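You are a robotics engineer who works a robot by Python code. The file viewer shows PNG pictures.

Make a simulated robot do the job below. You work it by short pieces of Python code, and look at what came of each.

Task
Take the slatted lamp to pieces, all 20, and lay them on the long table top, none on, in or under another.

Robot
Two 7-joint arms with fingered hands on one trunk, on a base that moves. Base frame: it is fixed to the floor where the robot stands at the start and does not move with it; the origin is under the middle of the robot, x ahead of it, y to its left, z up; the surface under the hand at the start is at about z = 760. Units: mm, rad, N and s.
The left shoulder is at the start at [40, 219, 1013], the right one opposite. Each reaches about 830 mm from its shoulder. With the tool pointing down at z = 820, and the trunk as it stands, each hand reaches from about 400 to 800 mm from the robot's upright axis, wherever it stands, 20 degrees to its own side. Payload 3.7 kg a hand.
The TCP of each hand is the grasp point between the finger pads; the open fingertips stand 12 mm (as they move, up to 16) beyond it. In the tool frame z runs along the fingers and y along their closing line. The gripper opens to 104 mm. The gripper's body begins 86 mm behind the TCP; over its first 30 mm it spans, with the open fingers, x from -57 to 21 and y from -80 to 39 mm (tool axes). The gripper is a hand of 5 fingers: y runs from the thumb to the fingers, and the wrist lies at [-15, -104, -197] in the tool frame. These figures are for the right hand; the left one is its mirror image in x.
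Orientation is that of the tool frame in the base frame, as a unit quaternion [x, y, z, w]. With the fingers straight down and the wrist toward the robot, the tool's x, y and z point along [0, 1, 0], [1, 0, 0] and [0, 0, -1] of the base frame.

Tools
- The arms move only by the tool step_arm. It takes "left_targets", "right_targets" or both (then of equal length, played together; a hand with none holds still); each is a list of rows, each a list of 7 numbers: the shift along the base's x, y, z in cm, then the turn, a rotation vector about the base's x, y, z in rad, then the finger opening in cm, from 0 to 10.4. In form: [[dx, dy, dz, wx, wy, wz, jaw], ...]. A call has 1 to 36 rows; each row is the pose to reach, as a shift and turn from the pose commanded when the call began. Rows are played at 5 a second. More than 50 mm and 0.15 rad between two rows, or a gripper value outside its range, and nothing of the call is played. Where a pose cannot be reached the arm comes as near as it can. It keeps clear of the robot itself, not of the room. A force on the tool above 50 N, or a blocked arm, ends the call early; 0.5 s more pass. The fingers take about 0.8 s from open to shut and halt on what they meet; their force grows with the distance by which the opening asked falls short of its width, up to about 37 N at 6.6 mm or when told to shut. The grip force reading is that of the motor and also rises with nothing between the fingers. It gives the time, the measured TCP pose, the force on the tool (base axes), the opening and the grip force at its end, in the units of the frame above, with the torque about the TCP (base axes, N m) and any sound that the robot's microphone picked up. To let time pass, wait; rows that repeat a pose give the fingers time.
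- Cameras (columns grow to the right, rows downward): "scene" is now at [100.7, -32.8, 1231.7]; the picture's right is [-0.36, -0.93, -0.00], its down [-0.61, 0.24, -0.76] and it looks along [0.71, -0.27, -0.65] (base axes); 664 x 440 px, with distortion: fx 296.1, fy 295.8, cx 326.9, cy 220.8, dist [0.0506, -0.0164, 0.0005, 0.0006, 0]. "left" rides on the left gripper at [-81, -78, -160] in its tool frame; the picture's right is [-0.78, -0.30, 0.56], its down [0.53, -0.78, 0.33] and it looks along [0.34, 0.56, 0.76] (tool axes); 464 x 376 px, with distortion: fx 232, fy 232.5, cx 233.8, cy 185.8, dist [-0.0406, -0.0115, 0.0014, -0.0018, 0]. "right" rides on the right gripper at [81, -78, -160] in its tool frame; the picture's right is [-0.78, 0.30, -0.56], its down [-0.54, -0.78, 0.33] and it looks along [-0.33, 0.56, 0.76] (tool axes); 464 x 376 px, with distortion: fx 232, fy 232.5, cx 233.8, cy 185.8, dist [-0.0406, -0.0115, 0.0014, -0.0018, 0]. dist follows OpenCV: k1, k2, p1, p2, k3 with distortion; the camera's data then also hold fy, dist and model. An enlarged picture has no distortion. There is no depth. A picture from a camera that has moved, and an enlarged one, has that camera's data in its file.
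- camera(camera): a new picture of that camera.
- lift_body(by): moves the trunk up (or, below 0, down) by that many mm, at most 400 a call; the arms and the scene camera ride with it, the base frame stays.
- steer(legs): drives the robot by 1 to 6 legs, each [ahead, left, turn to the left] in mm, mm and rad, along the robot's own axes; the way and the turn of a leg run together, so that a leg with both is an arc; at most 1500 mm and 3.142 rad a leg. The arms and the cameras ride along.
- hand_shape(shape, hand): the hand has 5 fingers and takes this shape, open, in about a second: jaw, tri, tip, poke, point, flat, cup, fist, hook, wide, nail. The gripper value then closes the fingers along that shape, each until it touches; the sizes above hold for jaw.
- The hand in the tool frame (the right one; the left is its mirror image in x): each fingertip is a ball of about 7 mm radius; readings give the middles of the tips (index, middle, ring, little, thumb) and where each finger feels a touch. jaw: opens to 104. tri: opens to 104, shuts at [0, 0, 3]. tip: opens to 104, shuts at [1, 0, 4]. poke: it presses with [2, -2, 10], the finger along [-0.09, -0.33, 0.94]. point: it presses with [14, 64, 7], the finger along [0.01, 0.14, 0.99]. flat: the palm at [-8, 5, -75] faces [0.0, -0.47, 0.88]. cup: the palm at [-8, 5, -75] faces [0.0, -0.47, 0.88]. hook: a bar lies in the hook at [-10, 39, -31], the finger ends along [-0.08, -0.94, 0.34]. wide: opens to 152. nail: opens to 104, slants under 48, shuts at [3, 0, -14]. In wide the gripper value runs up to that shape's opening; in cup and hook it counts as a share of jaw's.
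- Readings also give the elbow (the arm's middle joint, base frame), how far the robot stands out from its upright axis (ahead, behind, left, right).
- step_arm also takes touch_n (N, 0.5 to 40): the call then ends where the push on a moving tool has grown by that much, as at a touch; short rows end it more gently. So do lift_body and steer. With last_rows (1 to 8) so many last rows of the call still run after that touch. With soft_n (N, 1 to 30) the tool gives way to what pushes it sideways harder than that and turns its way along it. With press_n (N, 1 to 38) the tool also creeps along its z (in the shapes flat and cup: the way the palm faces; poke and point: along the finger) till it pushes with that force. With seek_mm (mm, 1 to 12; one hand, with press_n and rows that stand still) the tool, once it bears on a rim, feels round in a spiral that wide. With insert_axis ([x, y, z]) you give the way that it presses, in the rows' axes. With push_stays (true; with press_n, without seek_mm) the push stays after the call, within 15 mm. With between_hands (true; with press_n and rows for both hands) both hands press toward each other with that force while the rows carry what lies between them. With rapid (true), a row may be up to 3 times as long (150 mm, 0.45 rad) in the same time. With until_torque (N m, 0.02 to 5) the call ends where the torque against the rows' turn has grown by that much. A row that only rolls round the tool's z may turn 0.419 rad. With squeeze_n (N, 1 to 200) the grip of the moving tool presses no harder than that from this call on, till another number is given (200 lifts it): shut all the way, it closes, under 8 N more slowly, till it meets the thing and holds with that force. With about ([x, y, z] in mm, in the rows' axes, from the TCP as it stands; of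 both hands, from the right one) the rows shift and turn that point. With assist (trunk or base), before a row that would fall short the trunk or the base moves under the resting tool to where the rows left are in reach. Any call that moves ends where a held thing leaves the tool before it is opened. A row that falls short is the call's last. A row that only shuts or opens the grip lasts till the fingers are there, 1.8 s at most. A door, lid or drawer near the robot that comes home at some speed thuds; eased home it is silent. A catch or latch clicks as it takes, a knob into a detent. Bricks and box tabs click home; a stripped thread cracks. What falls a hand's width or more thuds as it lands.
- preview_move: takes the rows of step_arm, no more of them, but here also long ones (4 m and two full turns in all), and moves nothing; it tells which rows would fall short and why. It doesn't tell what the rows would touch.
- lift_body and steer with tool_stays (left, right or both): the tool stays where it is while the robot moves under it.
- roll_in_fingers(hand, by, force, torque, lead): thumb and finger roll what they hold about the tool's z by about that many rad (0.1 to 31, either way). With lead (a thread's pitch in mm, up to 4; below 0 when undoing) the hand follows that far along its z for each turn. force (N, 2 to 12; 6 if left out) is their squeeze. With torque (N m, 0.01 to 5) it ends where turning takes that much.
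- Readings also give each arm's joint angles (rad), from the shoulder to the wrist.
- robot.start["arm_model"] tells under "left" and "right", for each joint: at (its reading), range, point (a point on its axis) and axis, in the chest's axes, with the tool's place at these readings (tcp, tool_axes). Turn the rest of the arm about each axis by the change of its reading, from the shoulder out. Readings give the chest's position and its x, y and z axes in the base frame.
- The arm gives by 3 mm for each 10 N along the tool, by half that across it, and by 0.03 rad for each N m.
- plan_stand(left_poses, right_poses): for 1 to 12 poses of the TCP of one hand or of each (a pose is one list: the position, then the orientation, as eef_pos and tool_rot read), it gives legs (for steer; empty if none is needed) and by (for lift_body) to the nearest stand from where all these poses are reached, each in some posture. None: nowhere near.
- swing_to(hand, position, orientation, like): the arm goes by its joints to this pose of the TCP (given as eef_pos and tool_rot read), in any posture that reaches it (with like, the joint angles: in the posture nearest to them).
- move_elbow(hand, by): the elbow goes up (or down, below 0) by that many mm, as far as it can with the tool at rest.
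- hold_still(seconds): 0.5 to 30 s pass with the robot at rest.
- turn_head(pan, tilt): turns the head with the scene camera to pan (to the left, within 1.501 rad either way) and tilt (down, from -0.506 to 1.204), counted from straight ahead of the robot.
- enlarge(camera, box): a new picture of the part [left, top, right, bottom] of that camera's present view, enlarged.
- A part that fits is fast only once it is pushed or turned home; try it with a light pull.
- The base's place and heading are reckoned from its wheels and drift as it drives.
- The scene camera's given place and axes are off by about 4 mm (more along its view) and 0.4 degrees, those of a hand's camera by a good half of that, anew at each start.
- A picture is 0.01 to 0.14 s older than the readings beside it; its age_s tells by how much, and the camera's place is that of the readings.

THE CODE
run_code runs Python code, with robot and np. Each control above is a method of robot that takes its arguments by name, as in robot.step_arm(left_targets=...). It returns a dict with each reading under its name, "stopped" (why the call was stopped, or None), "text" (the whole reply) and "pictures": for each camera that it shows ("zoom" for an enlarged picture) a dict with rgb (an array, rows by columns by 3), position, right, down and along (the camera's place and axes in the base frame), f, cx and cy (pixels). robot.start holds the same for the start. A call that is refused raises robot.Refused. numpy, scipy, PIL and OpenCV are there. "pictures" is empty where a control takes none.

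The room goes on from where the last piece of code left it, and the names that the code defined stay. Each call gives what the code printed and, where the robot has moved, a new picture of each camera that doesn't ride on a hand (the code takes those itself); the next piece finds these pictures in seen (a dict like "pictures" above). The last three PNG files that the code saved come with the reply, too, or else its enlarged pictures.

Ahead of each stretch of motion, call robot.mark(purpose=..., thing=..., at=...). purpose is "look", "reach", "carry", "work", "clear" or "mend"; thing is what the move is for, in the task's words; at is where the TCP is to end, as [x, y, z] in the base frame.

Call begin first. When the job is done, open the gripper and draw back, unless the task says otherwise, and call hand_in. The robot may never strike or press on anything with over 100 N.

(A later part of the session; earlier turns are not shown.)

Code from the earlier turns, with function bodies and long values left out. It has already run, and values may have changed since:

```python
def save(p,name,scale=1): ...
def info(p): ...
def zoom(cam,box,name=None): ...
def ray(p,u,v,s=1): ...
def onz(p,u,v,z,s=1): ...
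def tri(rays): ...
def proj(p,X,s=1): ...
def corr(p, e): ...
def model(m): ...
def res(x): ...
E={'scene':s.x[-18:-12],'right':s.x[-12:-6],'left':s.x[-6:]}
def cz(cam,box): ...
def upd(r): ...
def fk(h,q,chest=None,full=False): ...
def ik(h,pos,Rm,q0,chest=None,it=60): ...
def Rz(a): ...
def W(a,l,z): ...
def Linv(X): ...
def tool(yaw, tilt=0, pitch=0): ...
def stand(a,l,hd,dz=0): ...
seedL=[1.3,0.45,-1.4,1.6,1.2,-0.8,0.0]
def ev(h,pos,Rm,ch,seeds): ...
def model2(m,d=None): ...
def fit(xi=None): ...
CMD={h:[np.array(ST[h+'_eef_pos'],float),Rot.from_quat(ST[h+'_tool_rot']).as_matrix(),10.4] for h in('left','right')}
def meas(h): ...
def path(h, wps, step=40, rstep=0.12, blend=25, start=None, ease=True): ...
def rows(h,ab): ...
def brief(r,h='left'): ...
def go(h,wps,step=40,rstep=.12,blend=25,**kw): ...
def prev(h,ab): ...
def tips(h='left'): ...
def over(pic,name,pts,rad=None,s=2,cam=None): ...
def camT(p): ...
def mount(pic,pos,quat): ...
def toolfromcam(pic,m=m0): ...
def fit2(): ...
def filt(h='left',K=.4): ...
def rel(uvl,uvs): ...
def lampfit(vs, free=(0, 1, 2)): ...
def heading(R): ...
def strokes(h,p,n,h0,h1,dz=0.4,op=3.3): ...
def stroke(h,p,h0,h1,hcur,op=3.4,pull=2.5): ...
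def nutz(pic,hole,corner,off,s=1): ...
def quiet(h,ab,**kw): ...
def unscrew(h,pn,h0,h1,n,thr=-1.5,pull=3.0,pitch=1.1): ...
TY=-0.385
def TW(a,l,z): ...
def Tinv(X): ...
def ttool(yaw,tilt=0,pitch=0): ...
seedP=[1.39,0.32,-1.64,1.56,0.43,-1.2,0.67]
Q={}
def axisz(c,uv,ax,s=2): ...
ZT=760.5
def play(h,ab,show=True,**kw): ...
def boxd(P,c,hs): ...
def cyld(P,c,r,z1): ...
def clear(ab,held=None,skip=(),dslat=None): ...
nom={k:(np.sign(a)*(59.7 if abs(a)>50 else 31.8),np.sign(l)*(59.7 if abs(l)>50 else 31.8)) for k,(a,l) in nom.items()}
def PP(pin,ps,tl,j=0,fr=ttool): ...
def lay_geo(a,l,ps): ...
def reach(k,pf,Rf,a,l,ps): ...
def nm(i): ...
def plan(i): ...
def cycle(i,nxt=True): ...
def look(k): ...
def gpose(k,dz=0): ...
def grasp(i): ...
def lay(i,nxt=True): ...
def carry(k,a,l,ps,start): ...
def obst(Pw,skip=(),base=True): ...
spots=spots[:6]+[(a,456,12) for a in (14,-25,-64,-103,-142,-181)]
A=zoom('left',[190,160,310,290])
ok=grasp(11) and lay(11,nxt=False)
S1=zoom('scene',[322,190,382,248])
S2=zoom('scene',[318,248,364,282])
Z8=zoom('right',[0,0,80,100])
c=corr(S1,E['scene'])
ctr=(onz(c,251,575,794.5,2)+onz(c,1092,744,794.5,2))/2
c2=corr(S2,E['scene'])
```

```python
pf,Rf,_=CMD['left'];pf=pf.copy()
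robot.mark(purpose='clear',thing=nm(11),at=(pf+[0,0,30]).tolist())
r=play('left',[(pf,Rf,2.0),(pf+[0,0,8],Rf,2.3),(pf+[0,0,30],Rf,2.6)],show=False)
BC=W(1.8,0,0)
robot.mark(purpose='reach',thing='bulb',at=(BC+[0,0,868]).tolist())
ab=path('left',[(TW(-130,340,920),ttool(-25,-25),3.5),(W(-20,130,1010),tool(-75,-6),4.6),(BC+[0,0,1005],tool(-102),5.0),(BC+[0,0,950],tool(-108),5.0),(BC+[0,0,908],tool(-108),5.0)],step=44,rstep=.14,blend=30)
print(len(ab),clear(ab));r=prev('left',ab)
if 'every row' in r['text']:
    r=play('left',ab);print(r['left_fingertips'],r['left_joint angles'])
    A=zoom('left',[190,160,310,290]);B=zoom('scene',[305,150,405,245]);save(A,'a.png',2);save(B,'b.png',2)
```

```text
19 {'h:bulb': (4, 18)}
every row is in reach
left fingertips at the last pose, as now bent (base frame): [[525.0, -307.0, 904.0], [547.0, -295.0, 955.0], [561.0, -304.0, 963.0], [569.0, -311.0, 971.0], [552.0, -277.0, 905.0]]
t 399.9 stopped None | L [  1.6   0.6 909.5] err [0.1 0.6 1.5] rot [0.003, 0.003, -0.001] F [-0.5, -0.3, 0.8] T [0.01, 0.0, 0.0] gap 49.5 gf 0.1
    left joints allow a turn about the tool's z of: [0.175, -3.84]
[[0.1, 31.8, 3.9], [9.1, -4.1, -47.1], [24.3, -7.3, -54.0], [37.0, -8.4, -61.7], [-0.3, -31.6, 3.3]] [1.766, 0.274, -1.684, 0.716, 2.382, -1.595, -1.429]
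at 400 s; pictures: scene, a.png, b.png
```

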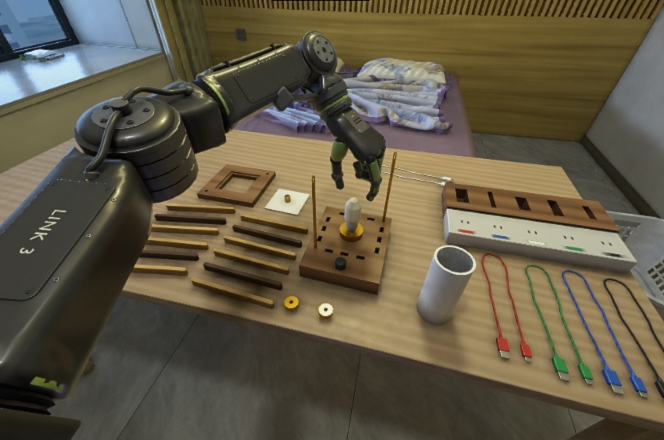

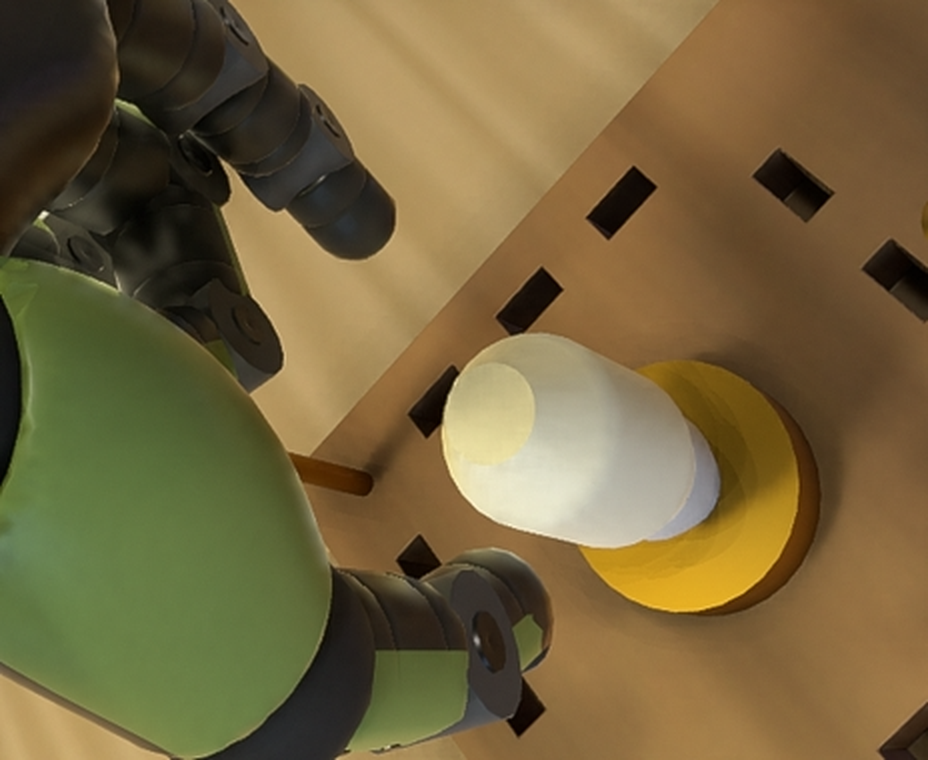

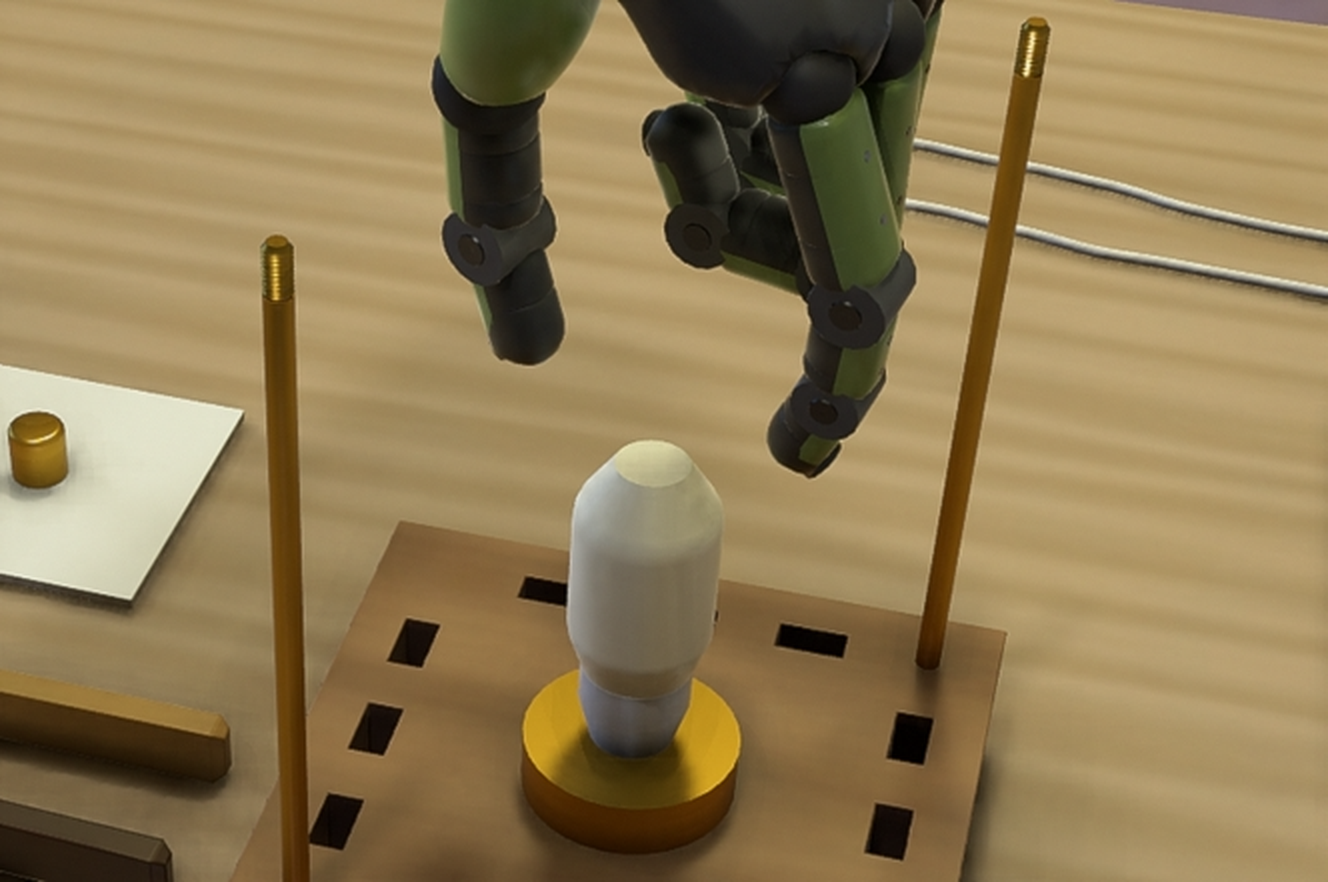

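```python
Ac,Bc=corr(A,E['left']),corr(B,E['scene']);R=CMD['left'][1]
for n,a,b in [('idx',(352,216),(800,439)),('thumb',(498,602),(529,329)),('top',(489,413),(654,463)),('R2',(530,300),(889,832)),('R3',(437,402),(910,738))]:
    X,e=rel(a,b);Q[n]=X;print(n,Linv(X),R.T@(X-CMD['left'][0]),np.array(e))
print(R.T@(Q['top']-(Q['idx']+Q['thumb'])/2),Linv(toolfromcam(A)[0]),Linv(CMD['left'][0]))
```

```text
idx [ -8.6 -30.4 906. ] [-0.4 32.2  2.2] [0.2 0.2]
thumb [ 10.3  30.4 907.7] [ -1.3 -31.4   0.5] [0.7 0.7]
top [  0.2   0.1 887. ] [-1.5  0.4 21.2] [0.3 0.3]
R2 [ -1.  -59.6 797.8] [ 15.8  57.6 110.4] [0. 0.]
R3 [ 32.3 -59.8 797.2] [ 47.5  47.5 111. ] [0.2 0.2]
[-0.7  0.1 19.9] [  1.8   0.4 909.1] [  1.8   0.1 908.2]
at 400 s; pictures: none, as the robot has not moved
```

```python
pn=CMD['left'][0]+R@np.array([-1.0,0.1,41.0])
r=play('left',[(pn+[0,0,28],R,4.8),(pn+[0,0,13],R,4.6),(pn+[0,0,4],R,4.3),(pn,R,4.0),(pn,R,0)],squeeze_n=15)
robot.mark(purpose='work',thing='bulb',at=pn.tolist())
save(zoom('left',[205,180,305,270]),'a.png',2)
r=play('left',[(pn,tool(h),0) for h in (-103,-94,-84,-73,-65)],until_torque=0.45)
save(zoom('left',[205,180,305,270]),'b.png',2);save(zoom('scene',[285,120,425,250]),'c.png',2)
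```

```text
t 402.5 stopped None | L [  0.2   0.  867.6] err [-0.6 -0.   0.4] rot [0.003, 0.003, -0.001] F [0.3, 0.1, 0.0] T [0.01, 0.03, 0.0] gap 28.0 gf 15.1
    left_touch: [[-0.5, 15.7, 4.3], -, -, -, [-1.2, -16.2, 1.8]]
    left joints allow a turn about the tool's z of: [0.349, -3.84]
t 404.1 stopped None | L [  1.4   1.  868.1] err [0.9 0.4 0.9] rot [-0.004, -0.002, 0.001] F [1.0, -0.3, 0.5] T [0.06, -0.07, 0.0] gap 26.3 gf 14.8
    left_touch: [[-0.8, 15.3, 4.0], -, -, -, [-0.8, -16.3, 3.1]]
    left joints allow a turn about the tool's z of: [1.047, -3.142]
at 404 s; pictures: scene, a.png, b.png, c.png
```

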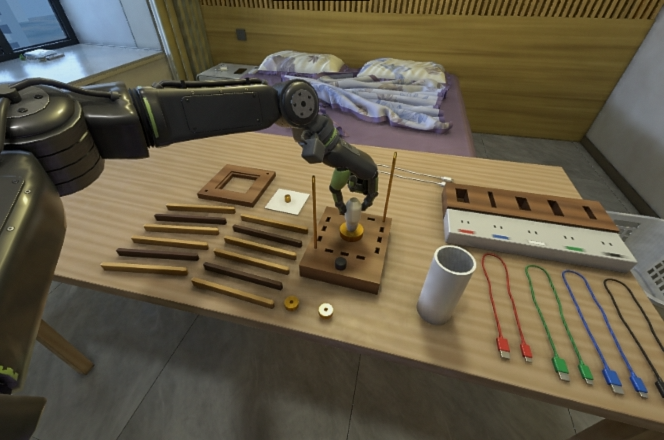

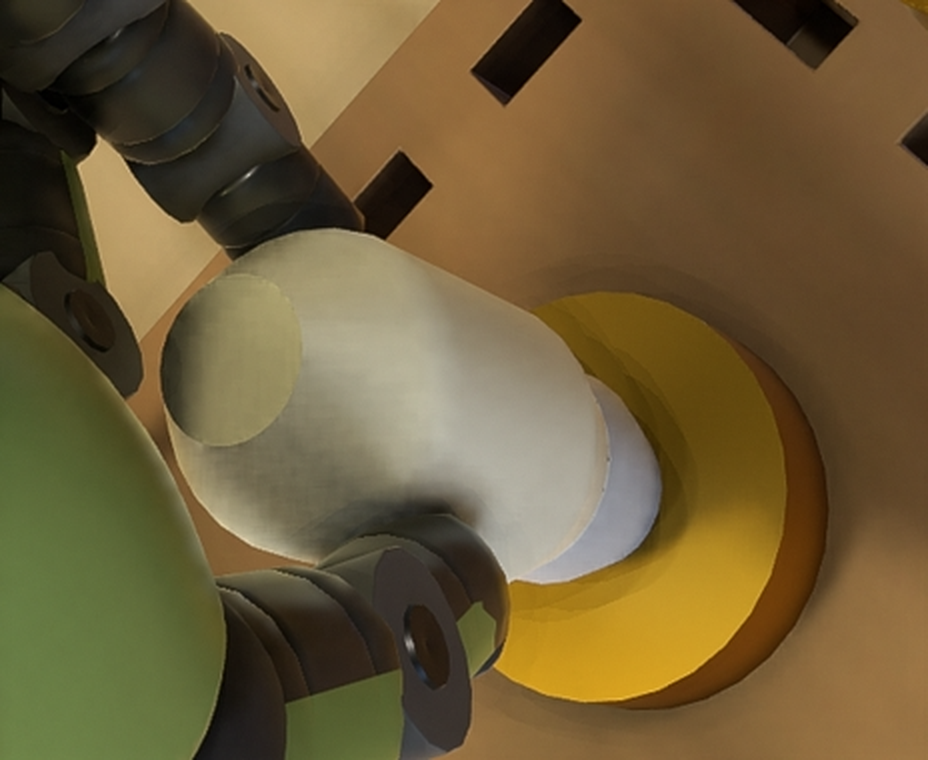

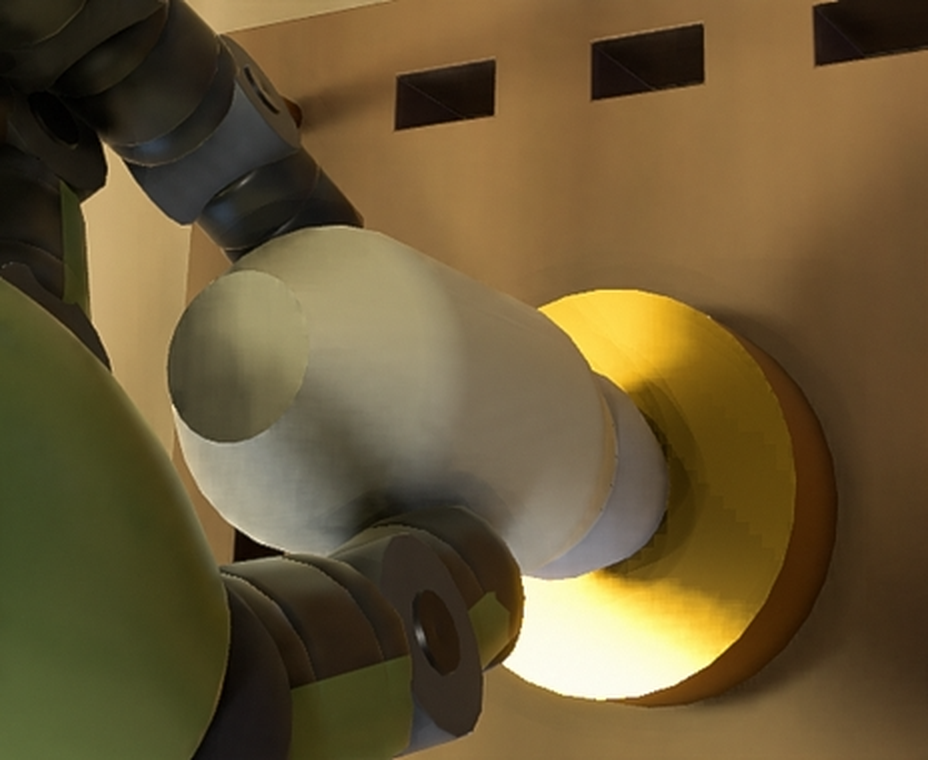

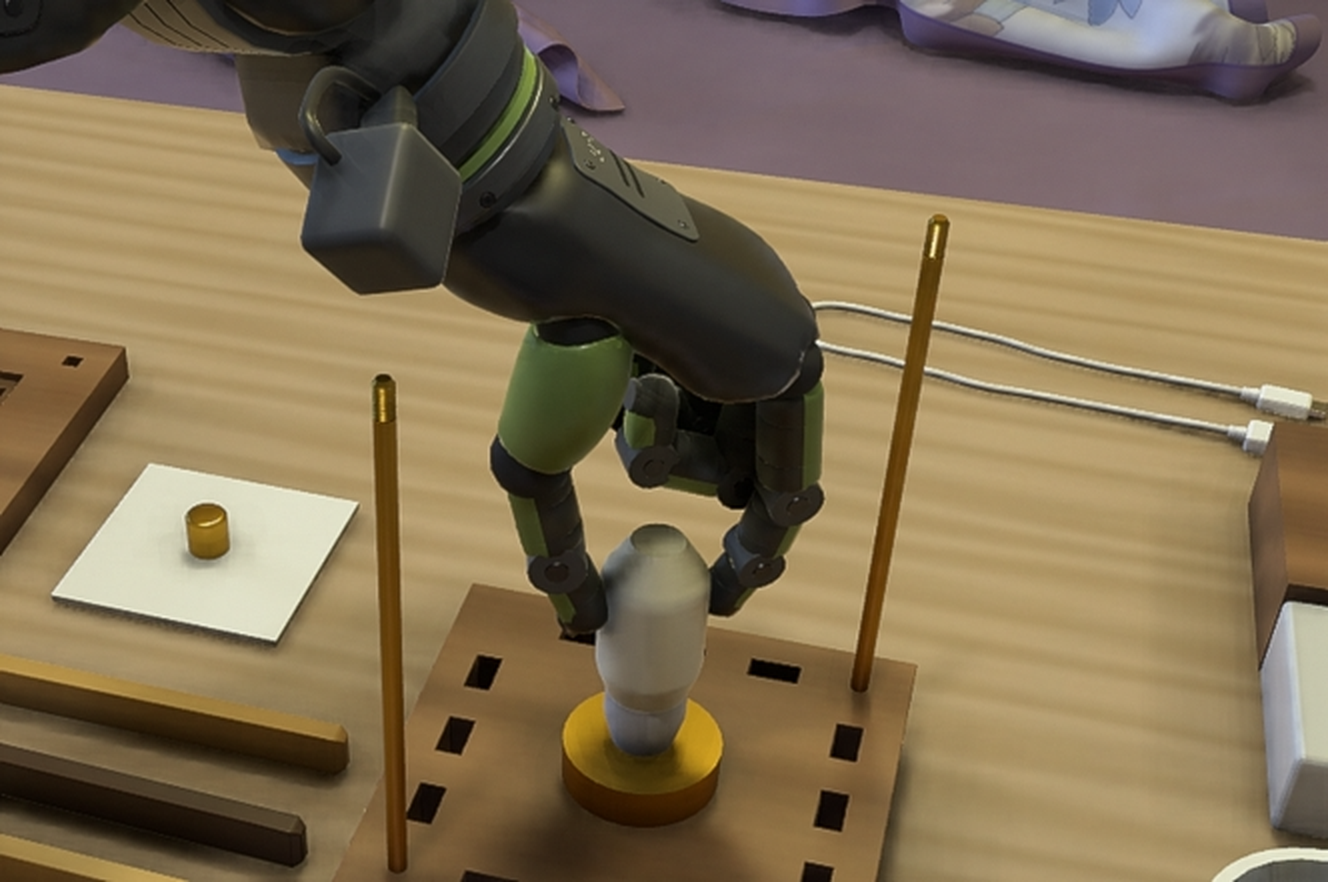

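```python
Zs=corr(zoom('scene',[285,120,425,250]),E['scene']);R=CMD['left'][1]
pts=[pn+R@np.array([85*np.sin(t),-85*np.cos(t),-99]) for t in np.radians(np.arange(-60,61,15))]
over(Zs,'a.png',pts,2.5)
```

```text
at 404 s; pictures: a.png
```

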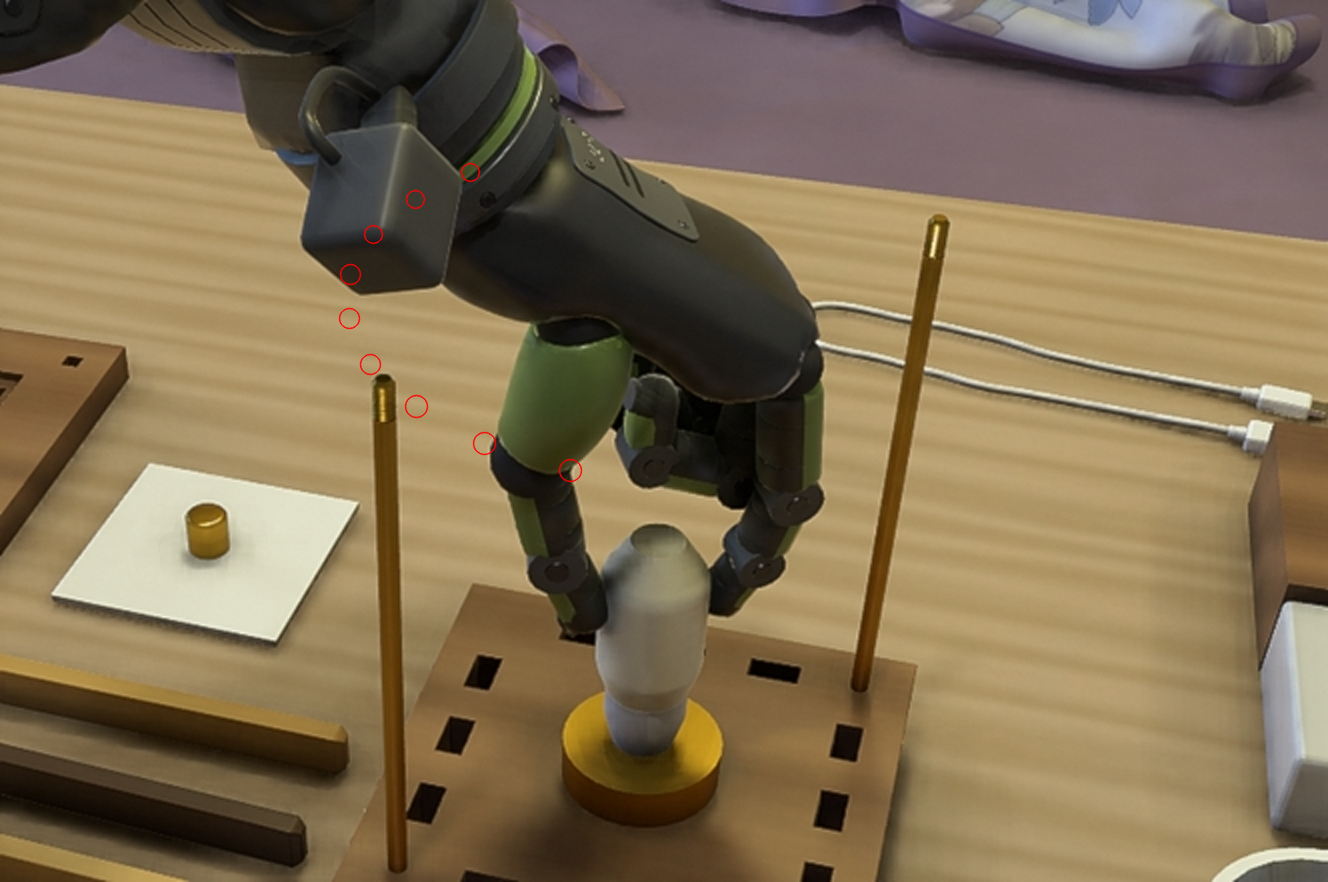

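```python
r=play('left',[(pn,tool(h),0) for h in (-57,-44,-29,-12,7,26,41,48)]+[(pn+[0,0,3.5],tool(54),0)],until_torque=0.45)
BB=[zoom('scene',[322,190,382,248])];save(BB[-1],'a.png',2);save(zoom('left',[205,180,305,270]),'b.png',2)
```

```text
t 406.2 stopped None | L [  1.3   1.4 870.1] err [ 0.9  0.8 -0.6] rot [0.003, 0.001, 0.003] F [0.7, 1.7, -3.4] T [-0.02, -0.03, -0.03] gap 26.2 gf 14.8
    left_touch: [[0.0, 14.7, 4.0], -, -, -, [0.4, -15.9, 2.6]]
    left joints allow a turn about the tool's z of: [3.142, -1.047]
at 406 s; pictures: scene, a.png, b.png
```

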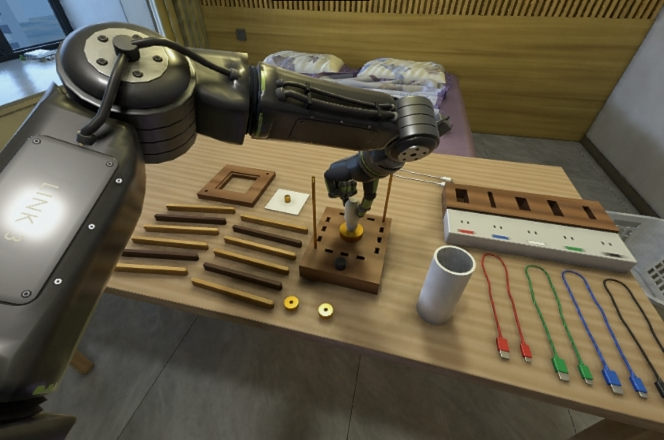

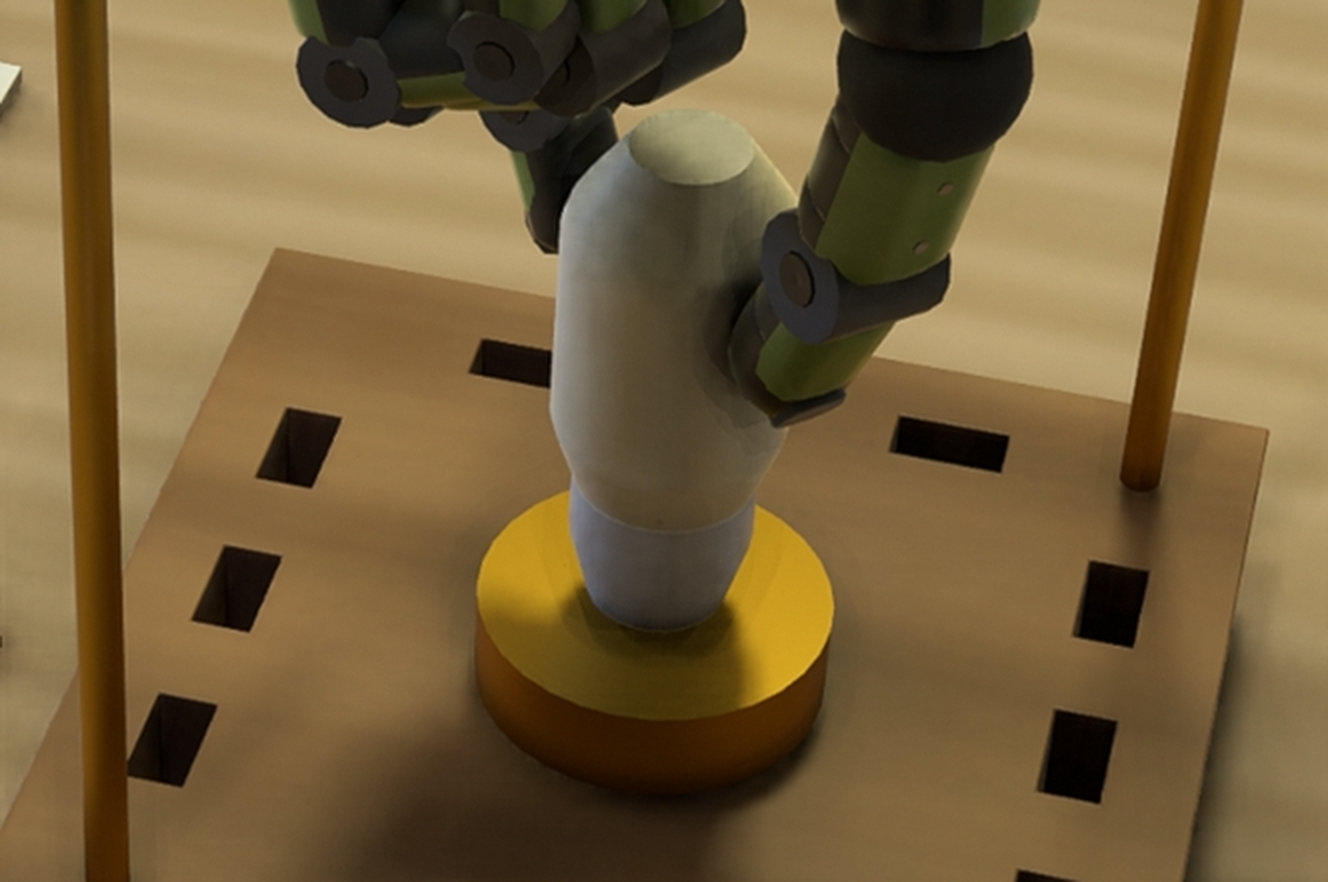

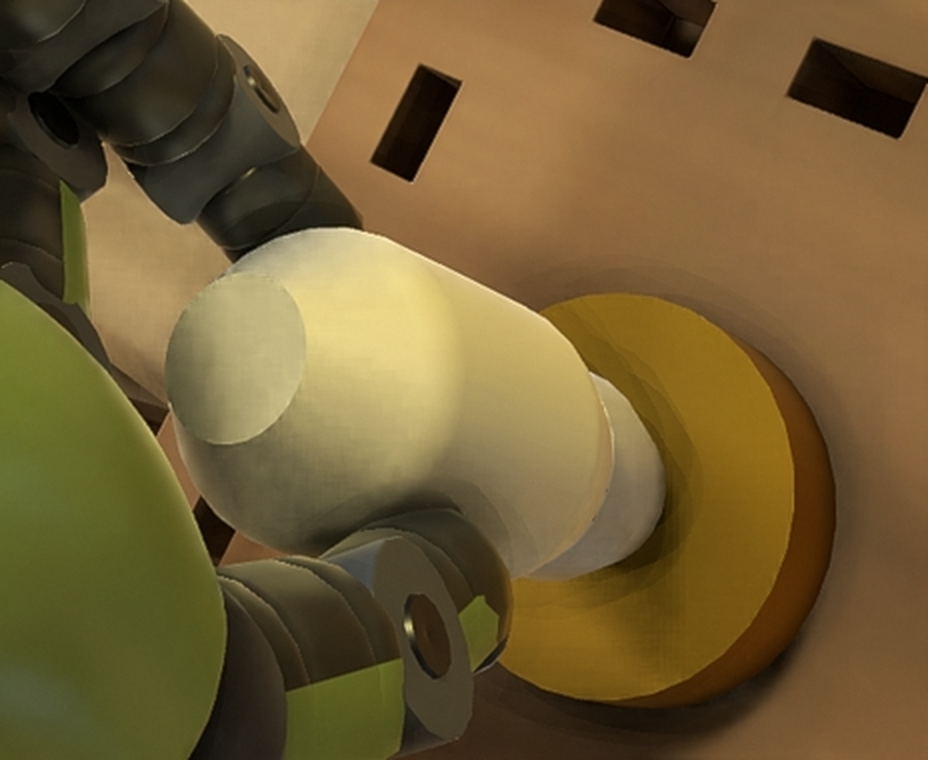

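```python
def unscrew(h,pn,h0,h1,n,thr=-1.5,pull=3.0,pitch=1.1,op=3.4,mingap=14,**kw):
    for i in range(n):
        pn[2]+=pitch*abs(h1-h0)/360
        r=quiet(h,stroke(h,pn,h0,h1,heading(CMD[h][1]),op=op,pull=pull),**kw)
        print(i,r['t'],'z',round(pn[2],1),'err',meas(h)[0]-CMD[h][0],'F',r[h+'_contact_force'],'Tz',r[h+'_wrist_torque'][2],'gap',r[h+'_finger_gap'],r.get(h+'_touch'),[l for l in r['text'].split('\n') if l.split(':')[0] not in robot.start and 'touch' not in l and 'joints allow' not in l])
        if r['stopped'] or r[h+'_contact_force'][2]>thr or r[h+'_finger_gap']<mingap: break
    return r
r=unscrew('left',pn,-108,54,2,pull=4.2,pitch=2.3,op=4.2,mingap=21,squeeze_n=12)
BB.append(zoom('scene',[322,190,382,248]));save(BB[-1],'a.png',2)
```

```text
0 413.6 z 868.2 err [ 1.1  2.  -2.8] F [0.9, 0.1, -5.0] Tz -0.05 gap 24.9 [[-0.2, 15.4, 3.7], None, None, None, [0.6, -16.0, 3.2]] []
1 420.7 z 869.3 err [ 1.9 -0.  -2.6] F [1.0, 0.3, -4.4] Tz -0.03 gap 23.8 [[-0.5, 13.5, 4.0], None, None, None, [-0.4, -16.2, 2.9]] []
at 421 s; pictures: scene, a.png
```

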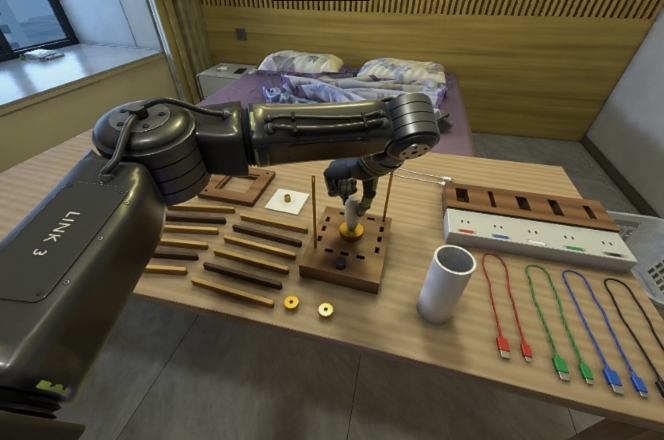

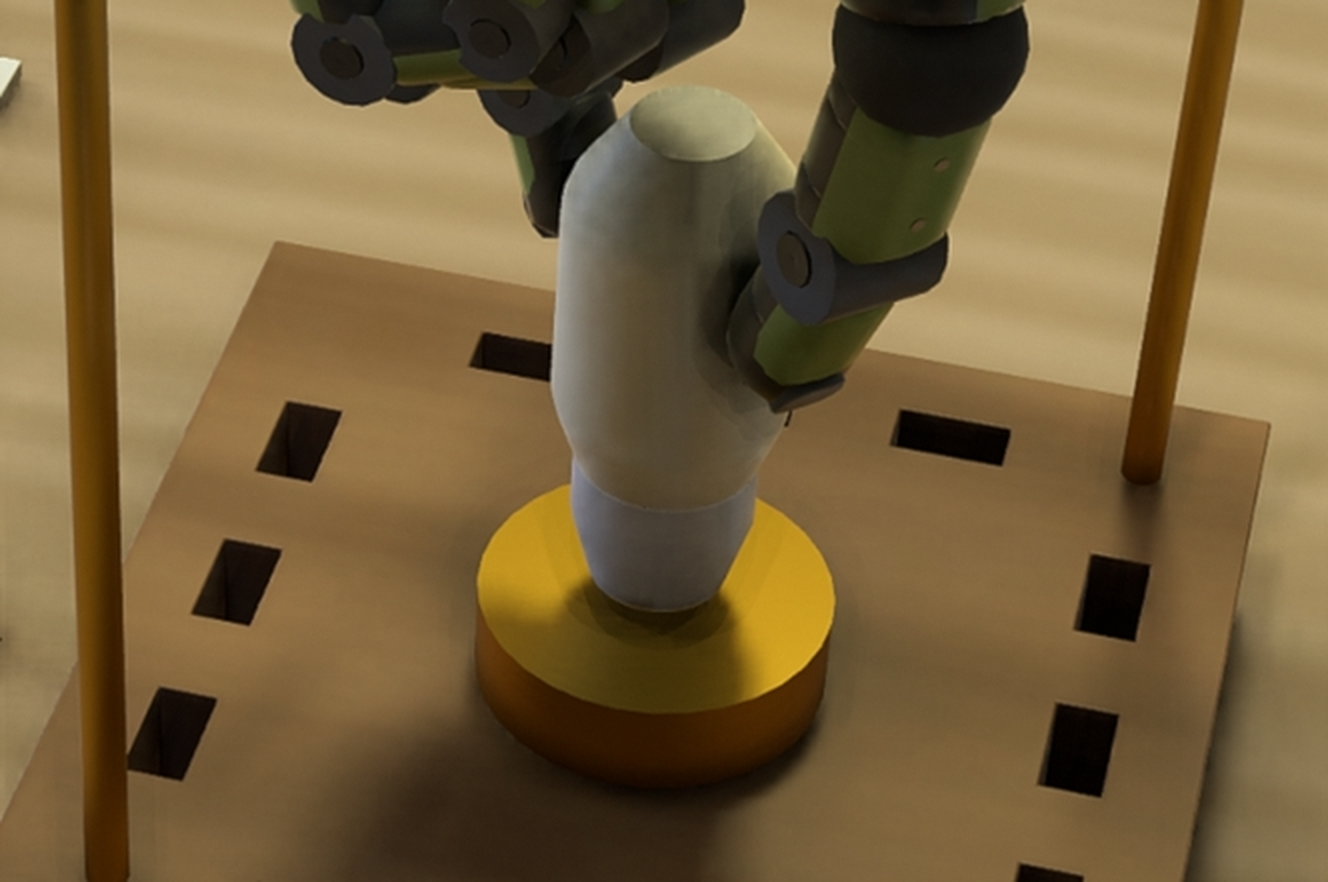

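```python
pn[2]+=0.8
r=unscrew('left',pn,-108,54,5,pull=4.2,pitch=2.82,op=4.2,mingap=20)
BB.append(zoom('scene',[322,190,382,248]));save(BB[-1],'a.png',2)
```

```text
0 427.0 z 871.3 err [ 2.2  2.3 -1.9] F [-0.1, 2.9, -4.0] Tz -0.01 gap 24.6 [[0.4, 14.0, 4.8], None, None, None, [-0.8, -16.7, 3.2]] []
1 434.5 z 872.6 err [ 1.7 -0.1 -2.2] F [-1.2, -0.1, -4.9] Tz -0.02 gap 26.0 [[0.0, 15.1, 3.6], None, None, None, [0.1, -16.5, 3.4]] []
2 441.7 z 873.9 err [ 1.6 -0.6 -2.6] F [0.0, 0.2, -5.7] Tz -0.05 gap 25.0 [[0.3, 15.2, 4.0], None, None, None, [0.0, -16.4, 2.7]] []
3 448.8 z 875.1 err [ 0.4 -0.2 -1. ] F [-0.7, -0.1, 0.9] Tz 0.02 gap 24.3 [[0.3, 14.8, 3.5], None, None, None, [0.6, -15.4, 3.6]] []
at 449 s; pictures: scene, a.png
```

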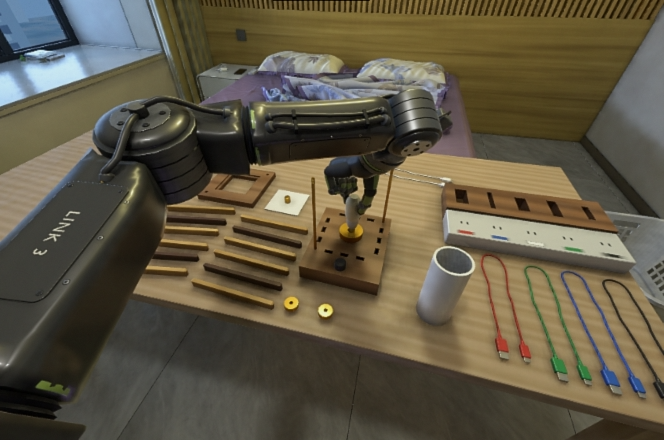

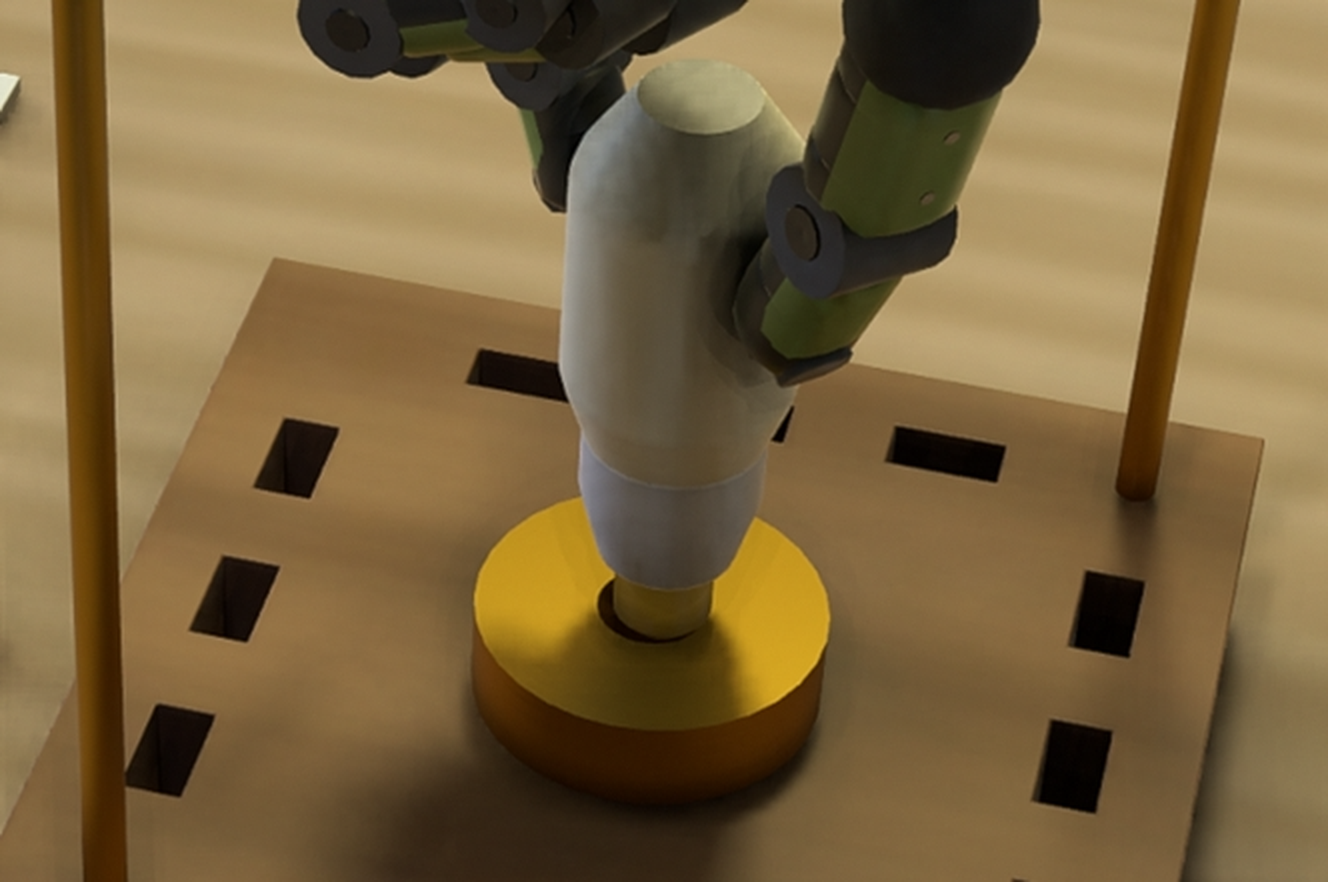

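```python
bp=TW(-85,556,0);ps=70;TB=42;LB=67
u=Rz(TY+np.radians(ps-90))@np.array([1.,0,0]);endp=bp+u*LB
def barc(el):
    e=np.radians(el);q=endp-u*(LB*np.cos(e)-7*np.sin(e));q[2]=ZT+LB*np.sin(e)+7*np.cos(e);return q
robot.mark(purpose='carry',thing='bulb',at=(bp+[0,0,ZT+18]).tolist())
p=CMD['left'][0].copy();R=CMD['left'][1]
ab=[(p+[0,0,6],R,0),(p+[0,0,20],R,0)]
ab+=path('left',[(p+[0,0,105],R,0),(W(5,70,1005),tool(55,-3),0),PP(TW(-30,280,975),60,-20),PP(barc(48)+[0,0,60],ps,-TB),PP(barc(48)+[0,0,10],ps,-TB)],start=list(ab[-1]),step=42,blend=22)
print(len(ab),clear(ab));r=prev('left',ab+[PP(bp+[0,0,ZT+16],ps,-TB)])
if 'every row' in r['text']:
    r=play('left',ab)
    A=zoom('left',[190,160,350,290]);save(A,'a.png',2);save(zoom('scene',[0,170,160,290]),'b.png',2)
    S3=zoom('scene',[322,200,382,258]);save(S3,'c.png',2)
```

```text
20 {'h:bulb': (-11, 0)}
every row is in reach
left fingertips at the last pose, as now bent (base frame): [[679.0, 267.0, 776.0], [628.0, 284.0, 817.0], [615.0, 293.0, 810.0], [604.0, 301.0, 806.0], [651.0, 239.0, 776.0]]
t 453.9 stopped None | L [-75.9 543.7 826.2] err [ 1.6 -0.7 -0.7] rot [-0.001, 0.005, 0.006] F [-0.5, -0.2, -0.5] T [0.0, 0.02, 0.01] gap 24.3 gf 11.7
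    left_touch: [[-0.1, 14.6, 3.5], -, -, -, [0.1, -16.3, 3.1]]
    left joints allow a turn about the tool's z of: [0.524, -1.745]
at 454 s; pictures: scene, a.png, b.png, c.png
```

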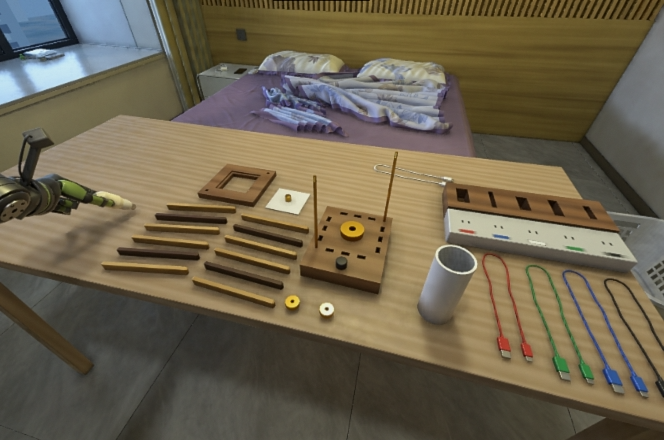

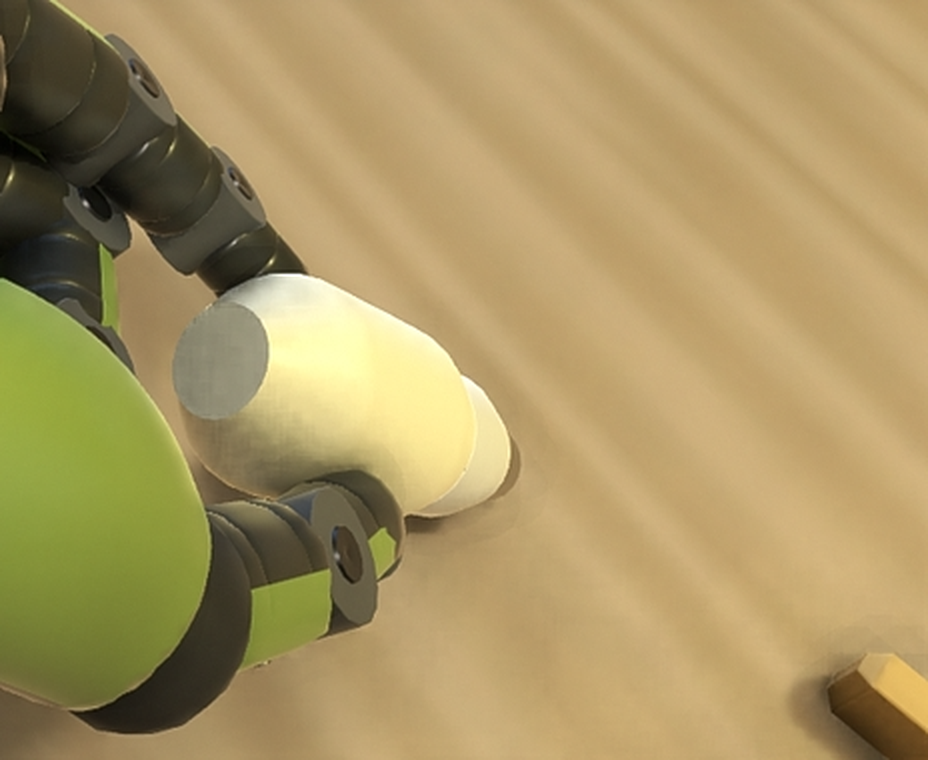

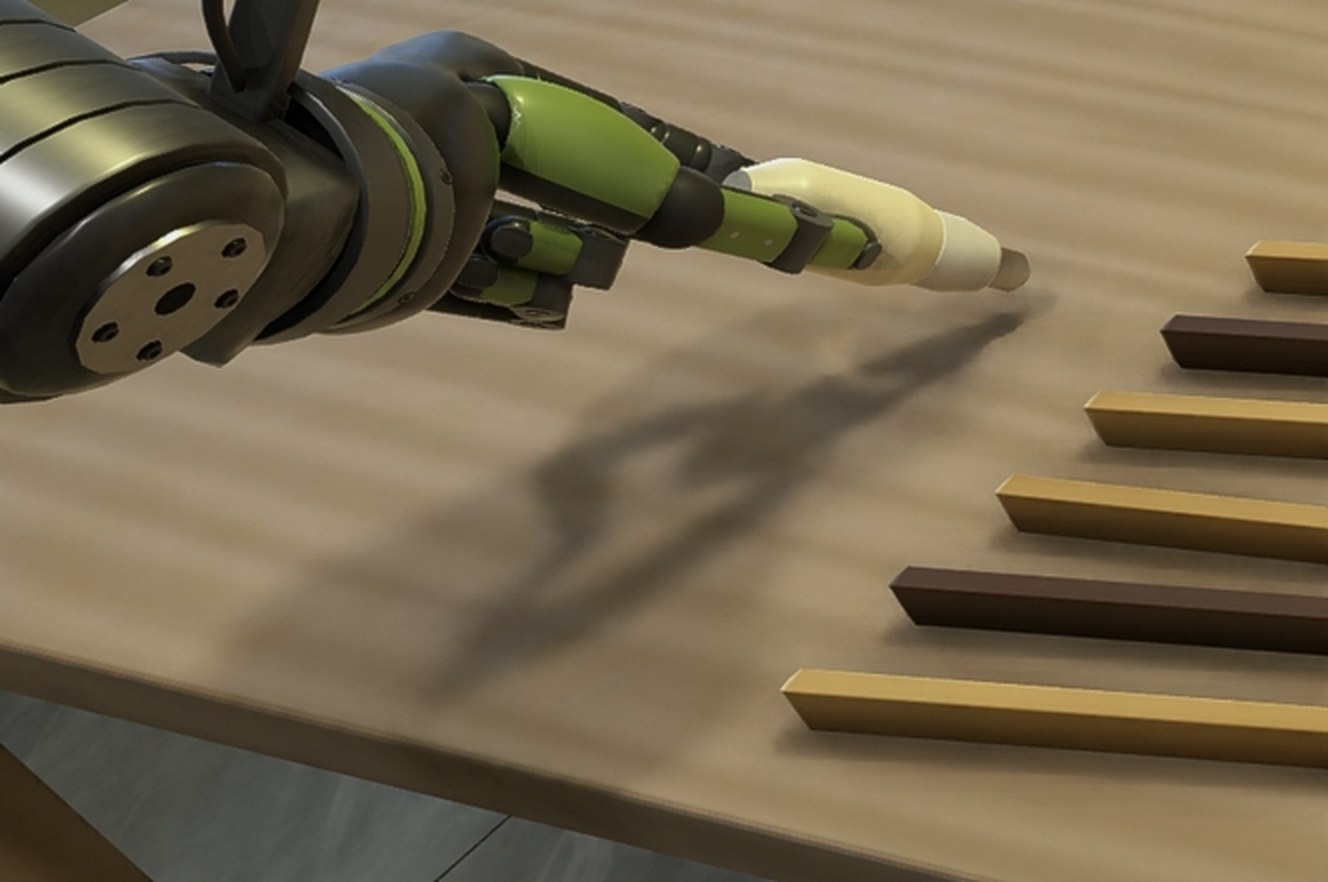

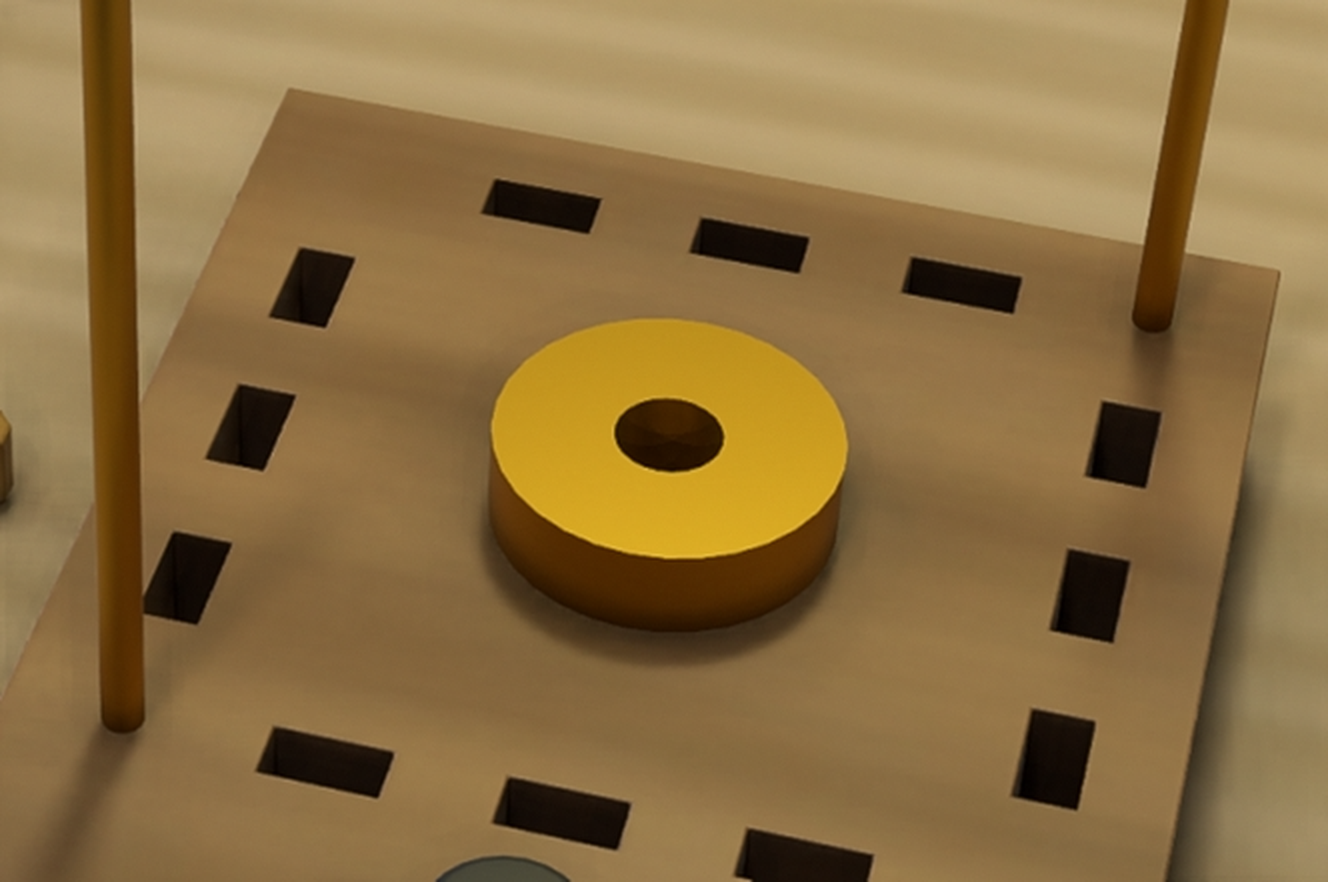

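```python
dn=[PP(barc(e),ps,-TB) for e in (48,39,30,21,14)]+[PP(bp+[0,0,ZT+19],ps,-TB),PP(bp+[0,0,ZT+16.5],ps,-TB)]
r=play('left',dn)
save(zoom('left',[190,160,350,290]),'a.png',2);save(zoom('scene',[50,180,160,260]),'b.png',2)
```

```text
t 455.7 stopped None | L [-102.6  551.7  779. ] err [ 0.7 -0.9  0.1] rot [-0.004, 0.003, 0.005] F [-1.3, -0.3, 1.4] T [-0.07, -0.13, -0.02] gap 24.3 gf 11.5
    left_touch: [[-0.7, 16.4, 3.8], -, -, -, [-2.2, -14.9, 1.5]]
    left joints allow a turn about the tool's z of: [1.745, -1.92]
at 456 s; pictures: scene, a.png, b.png
```

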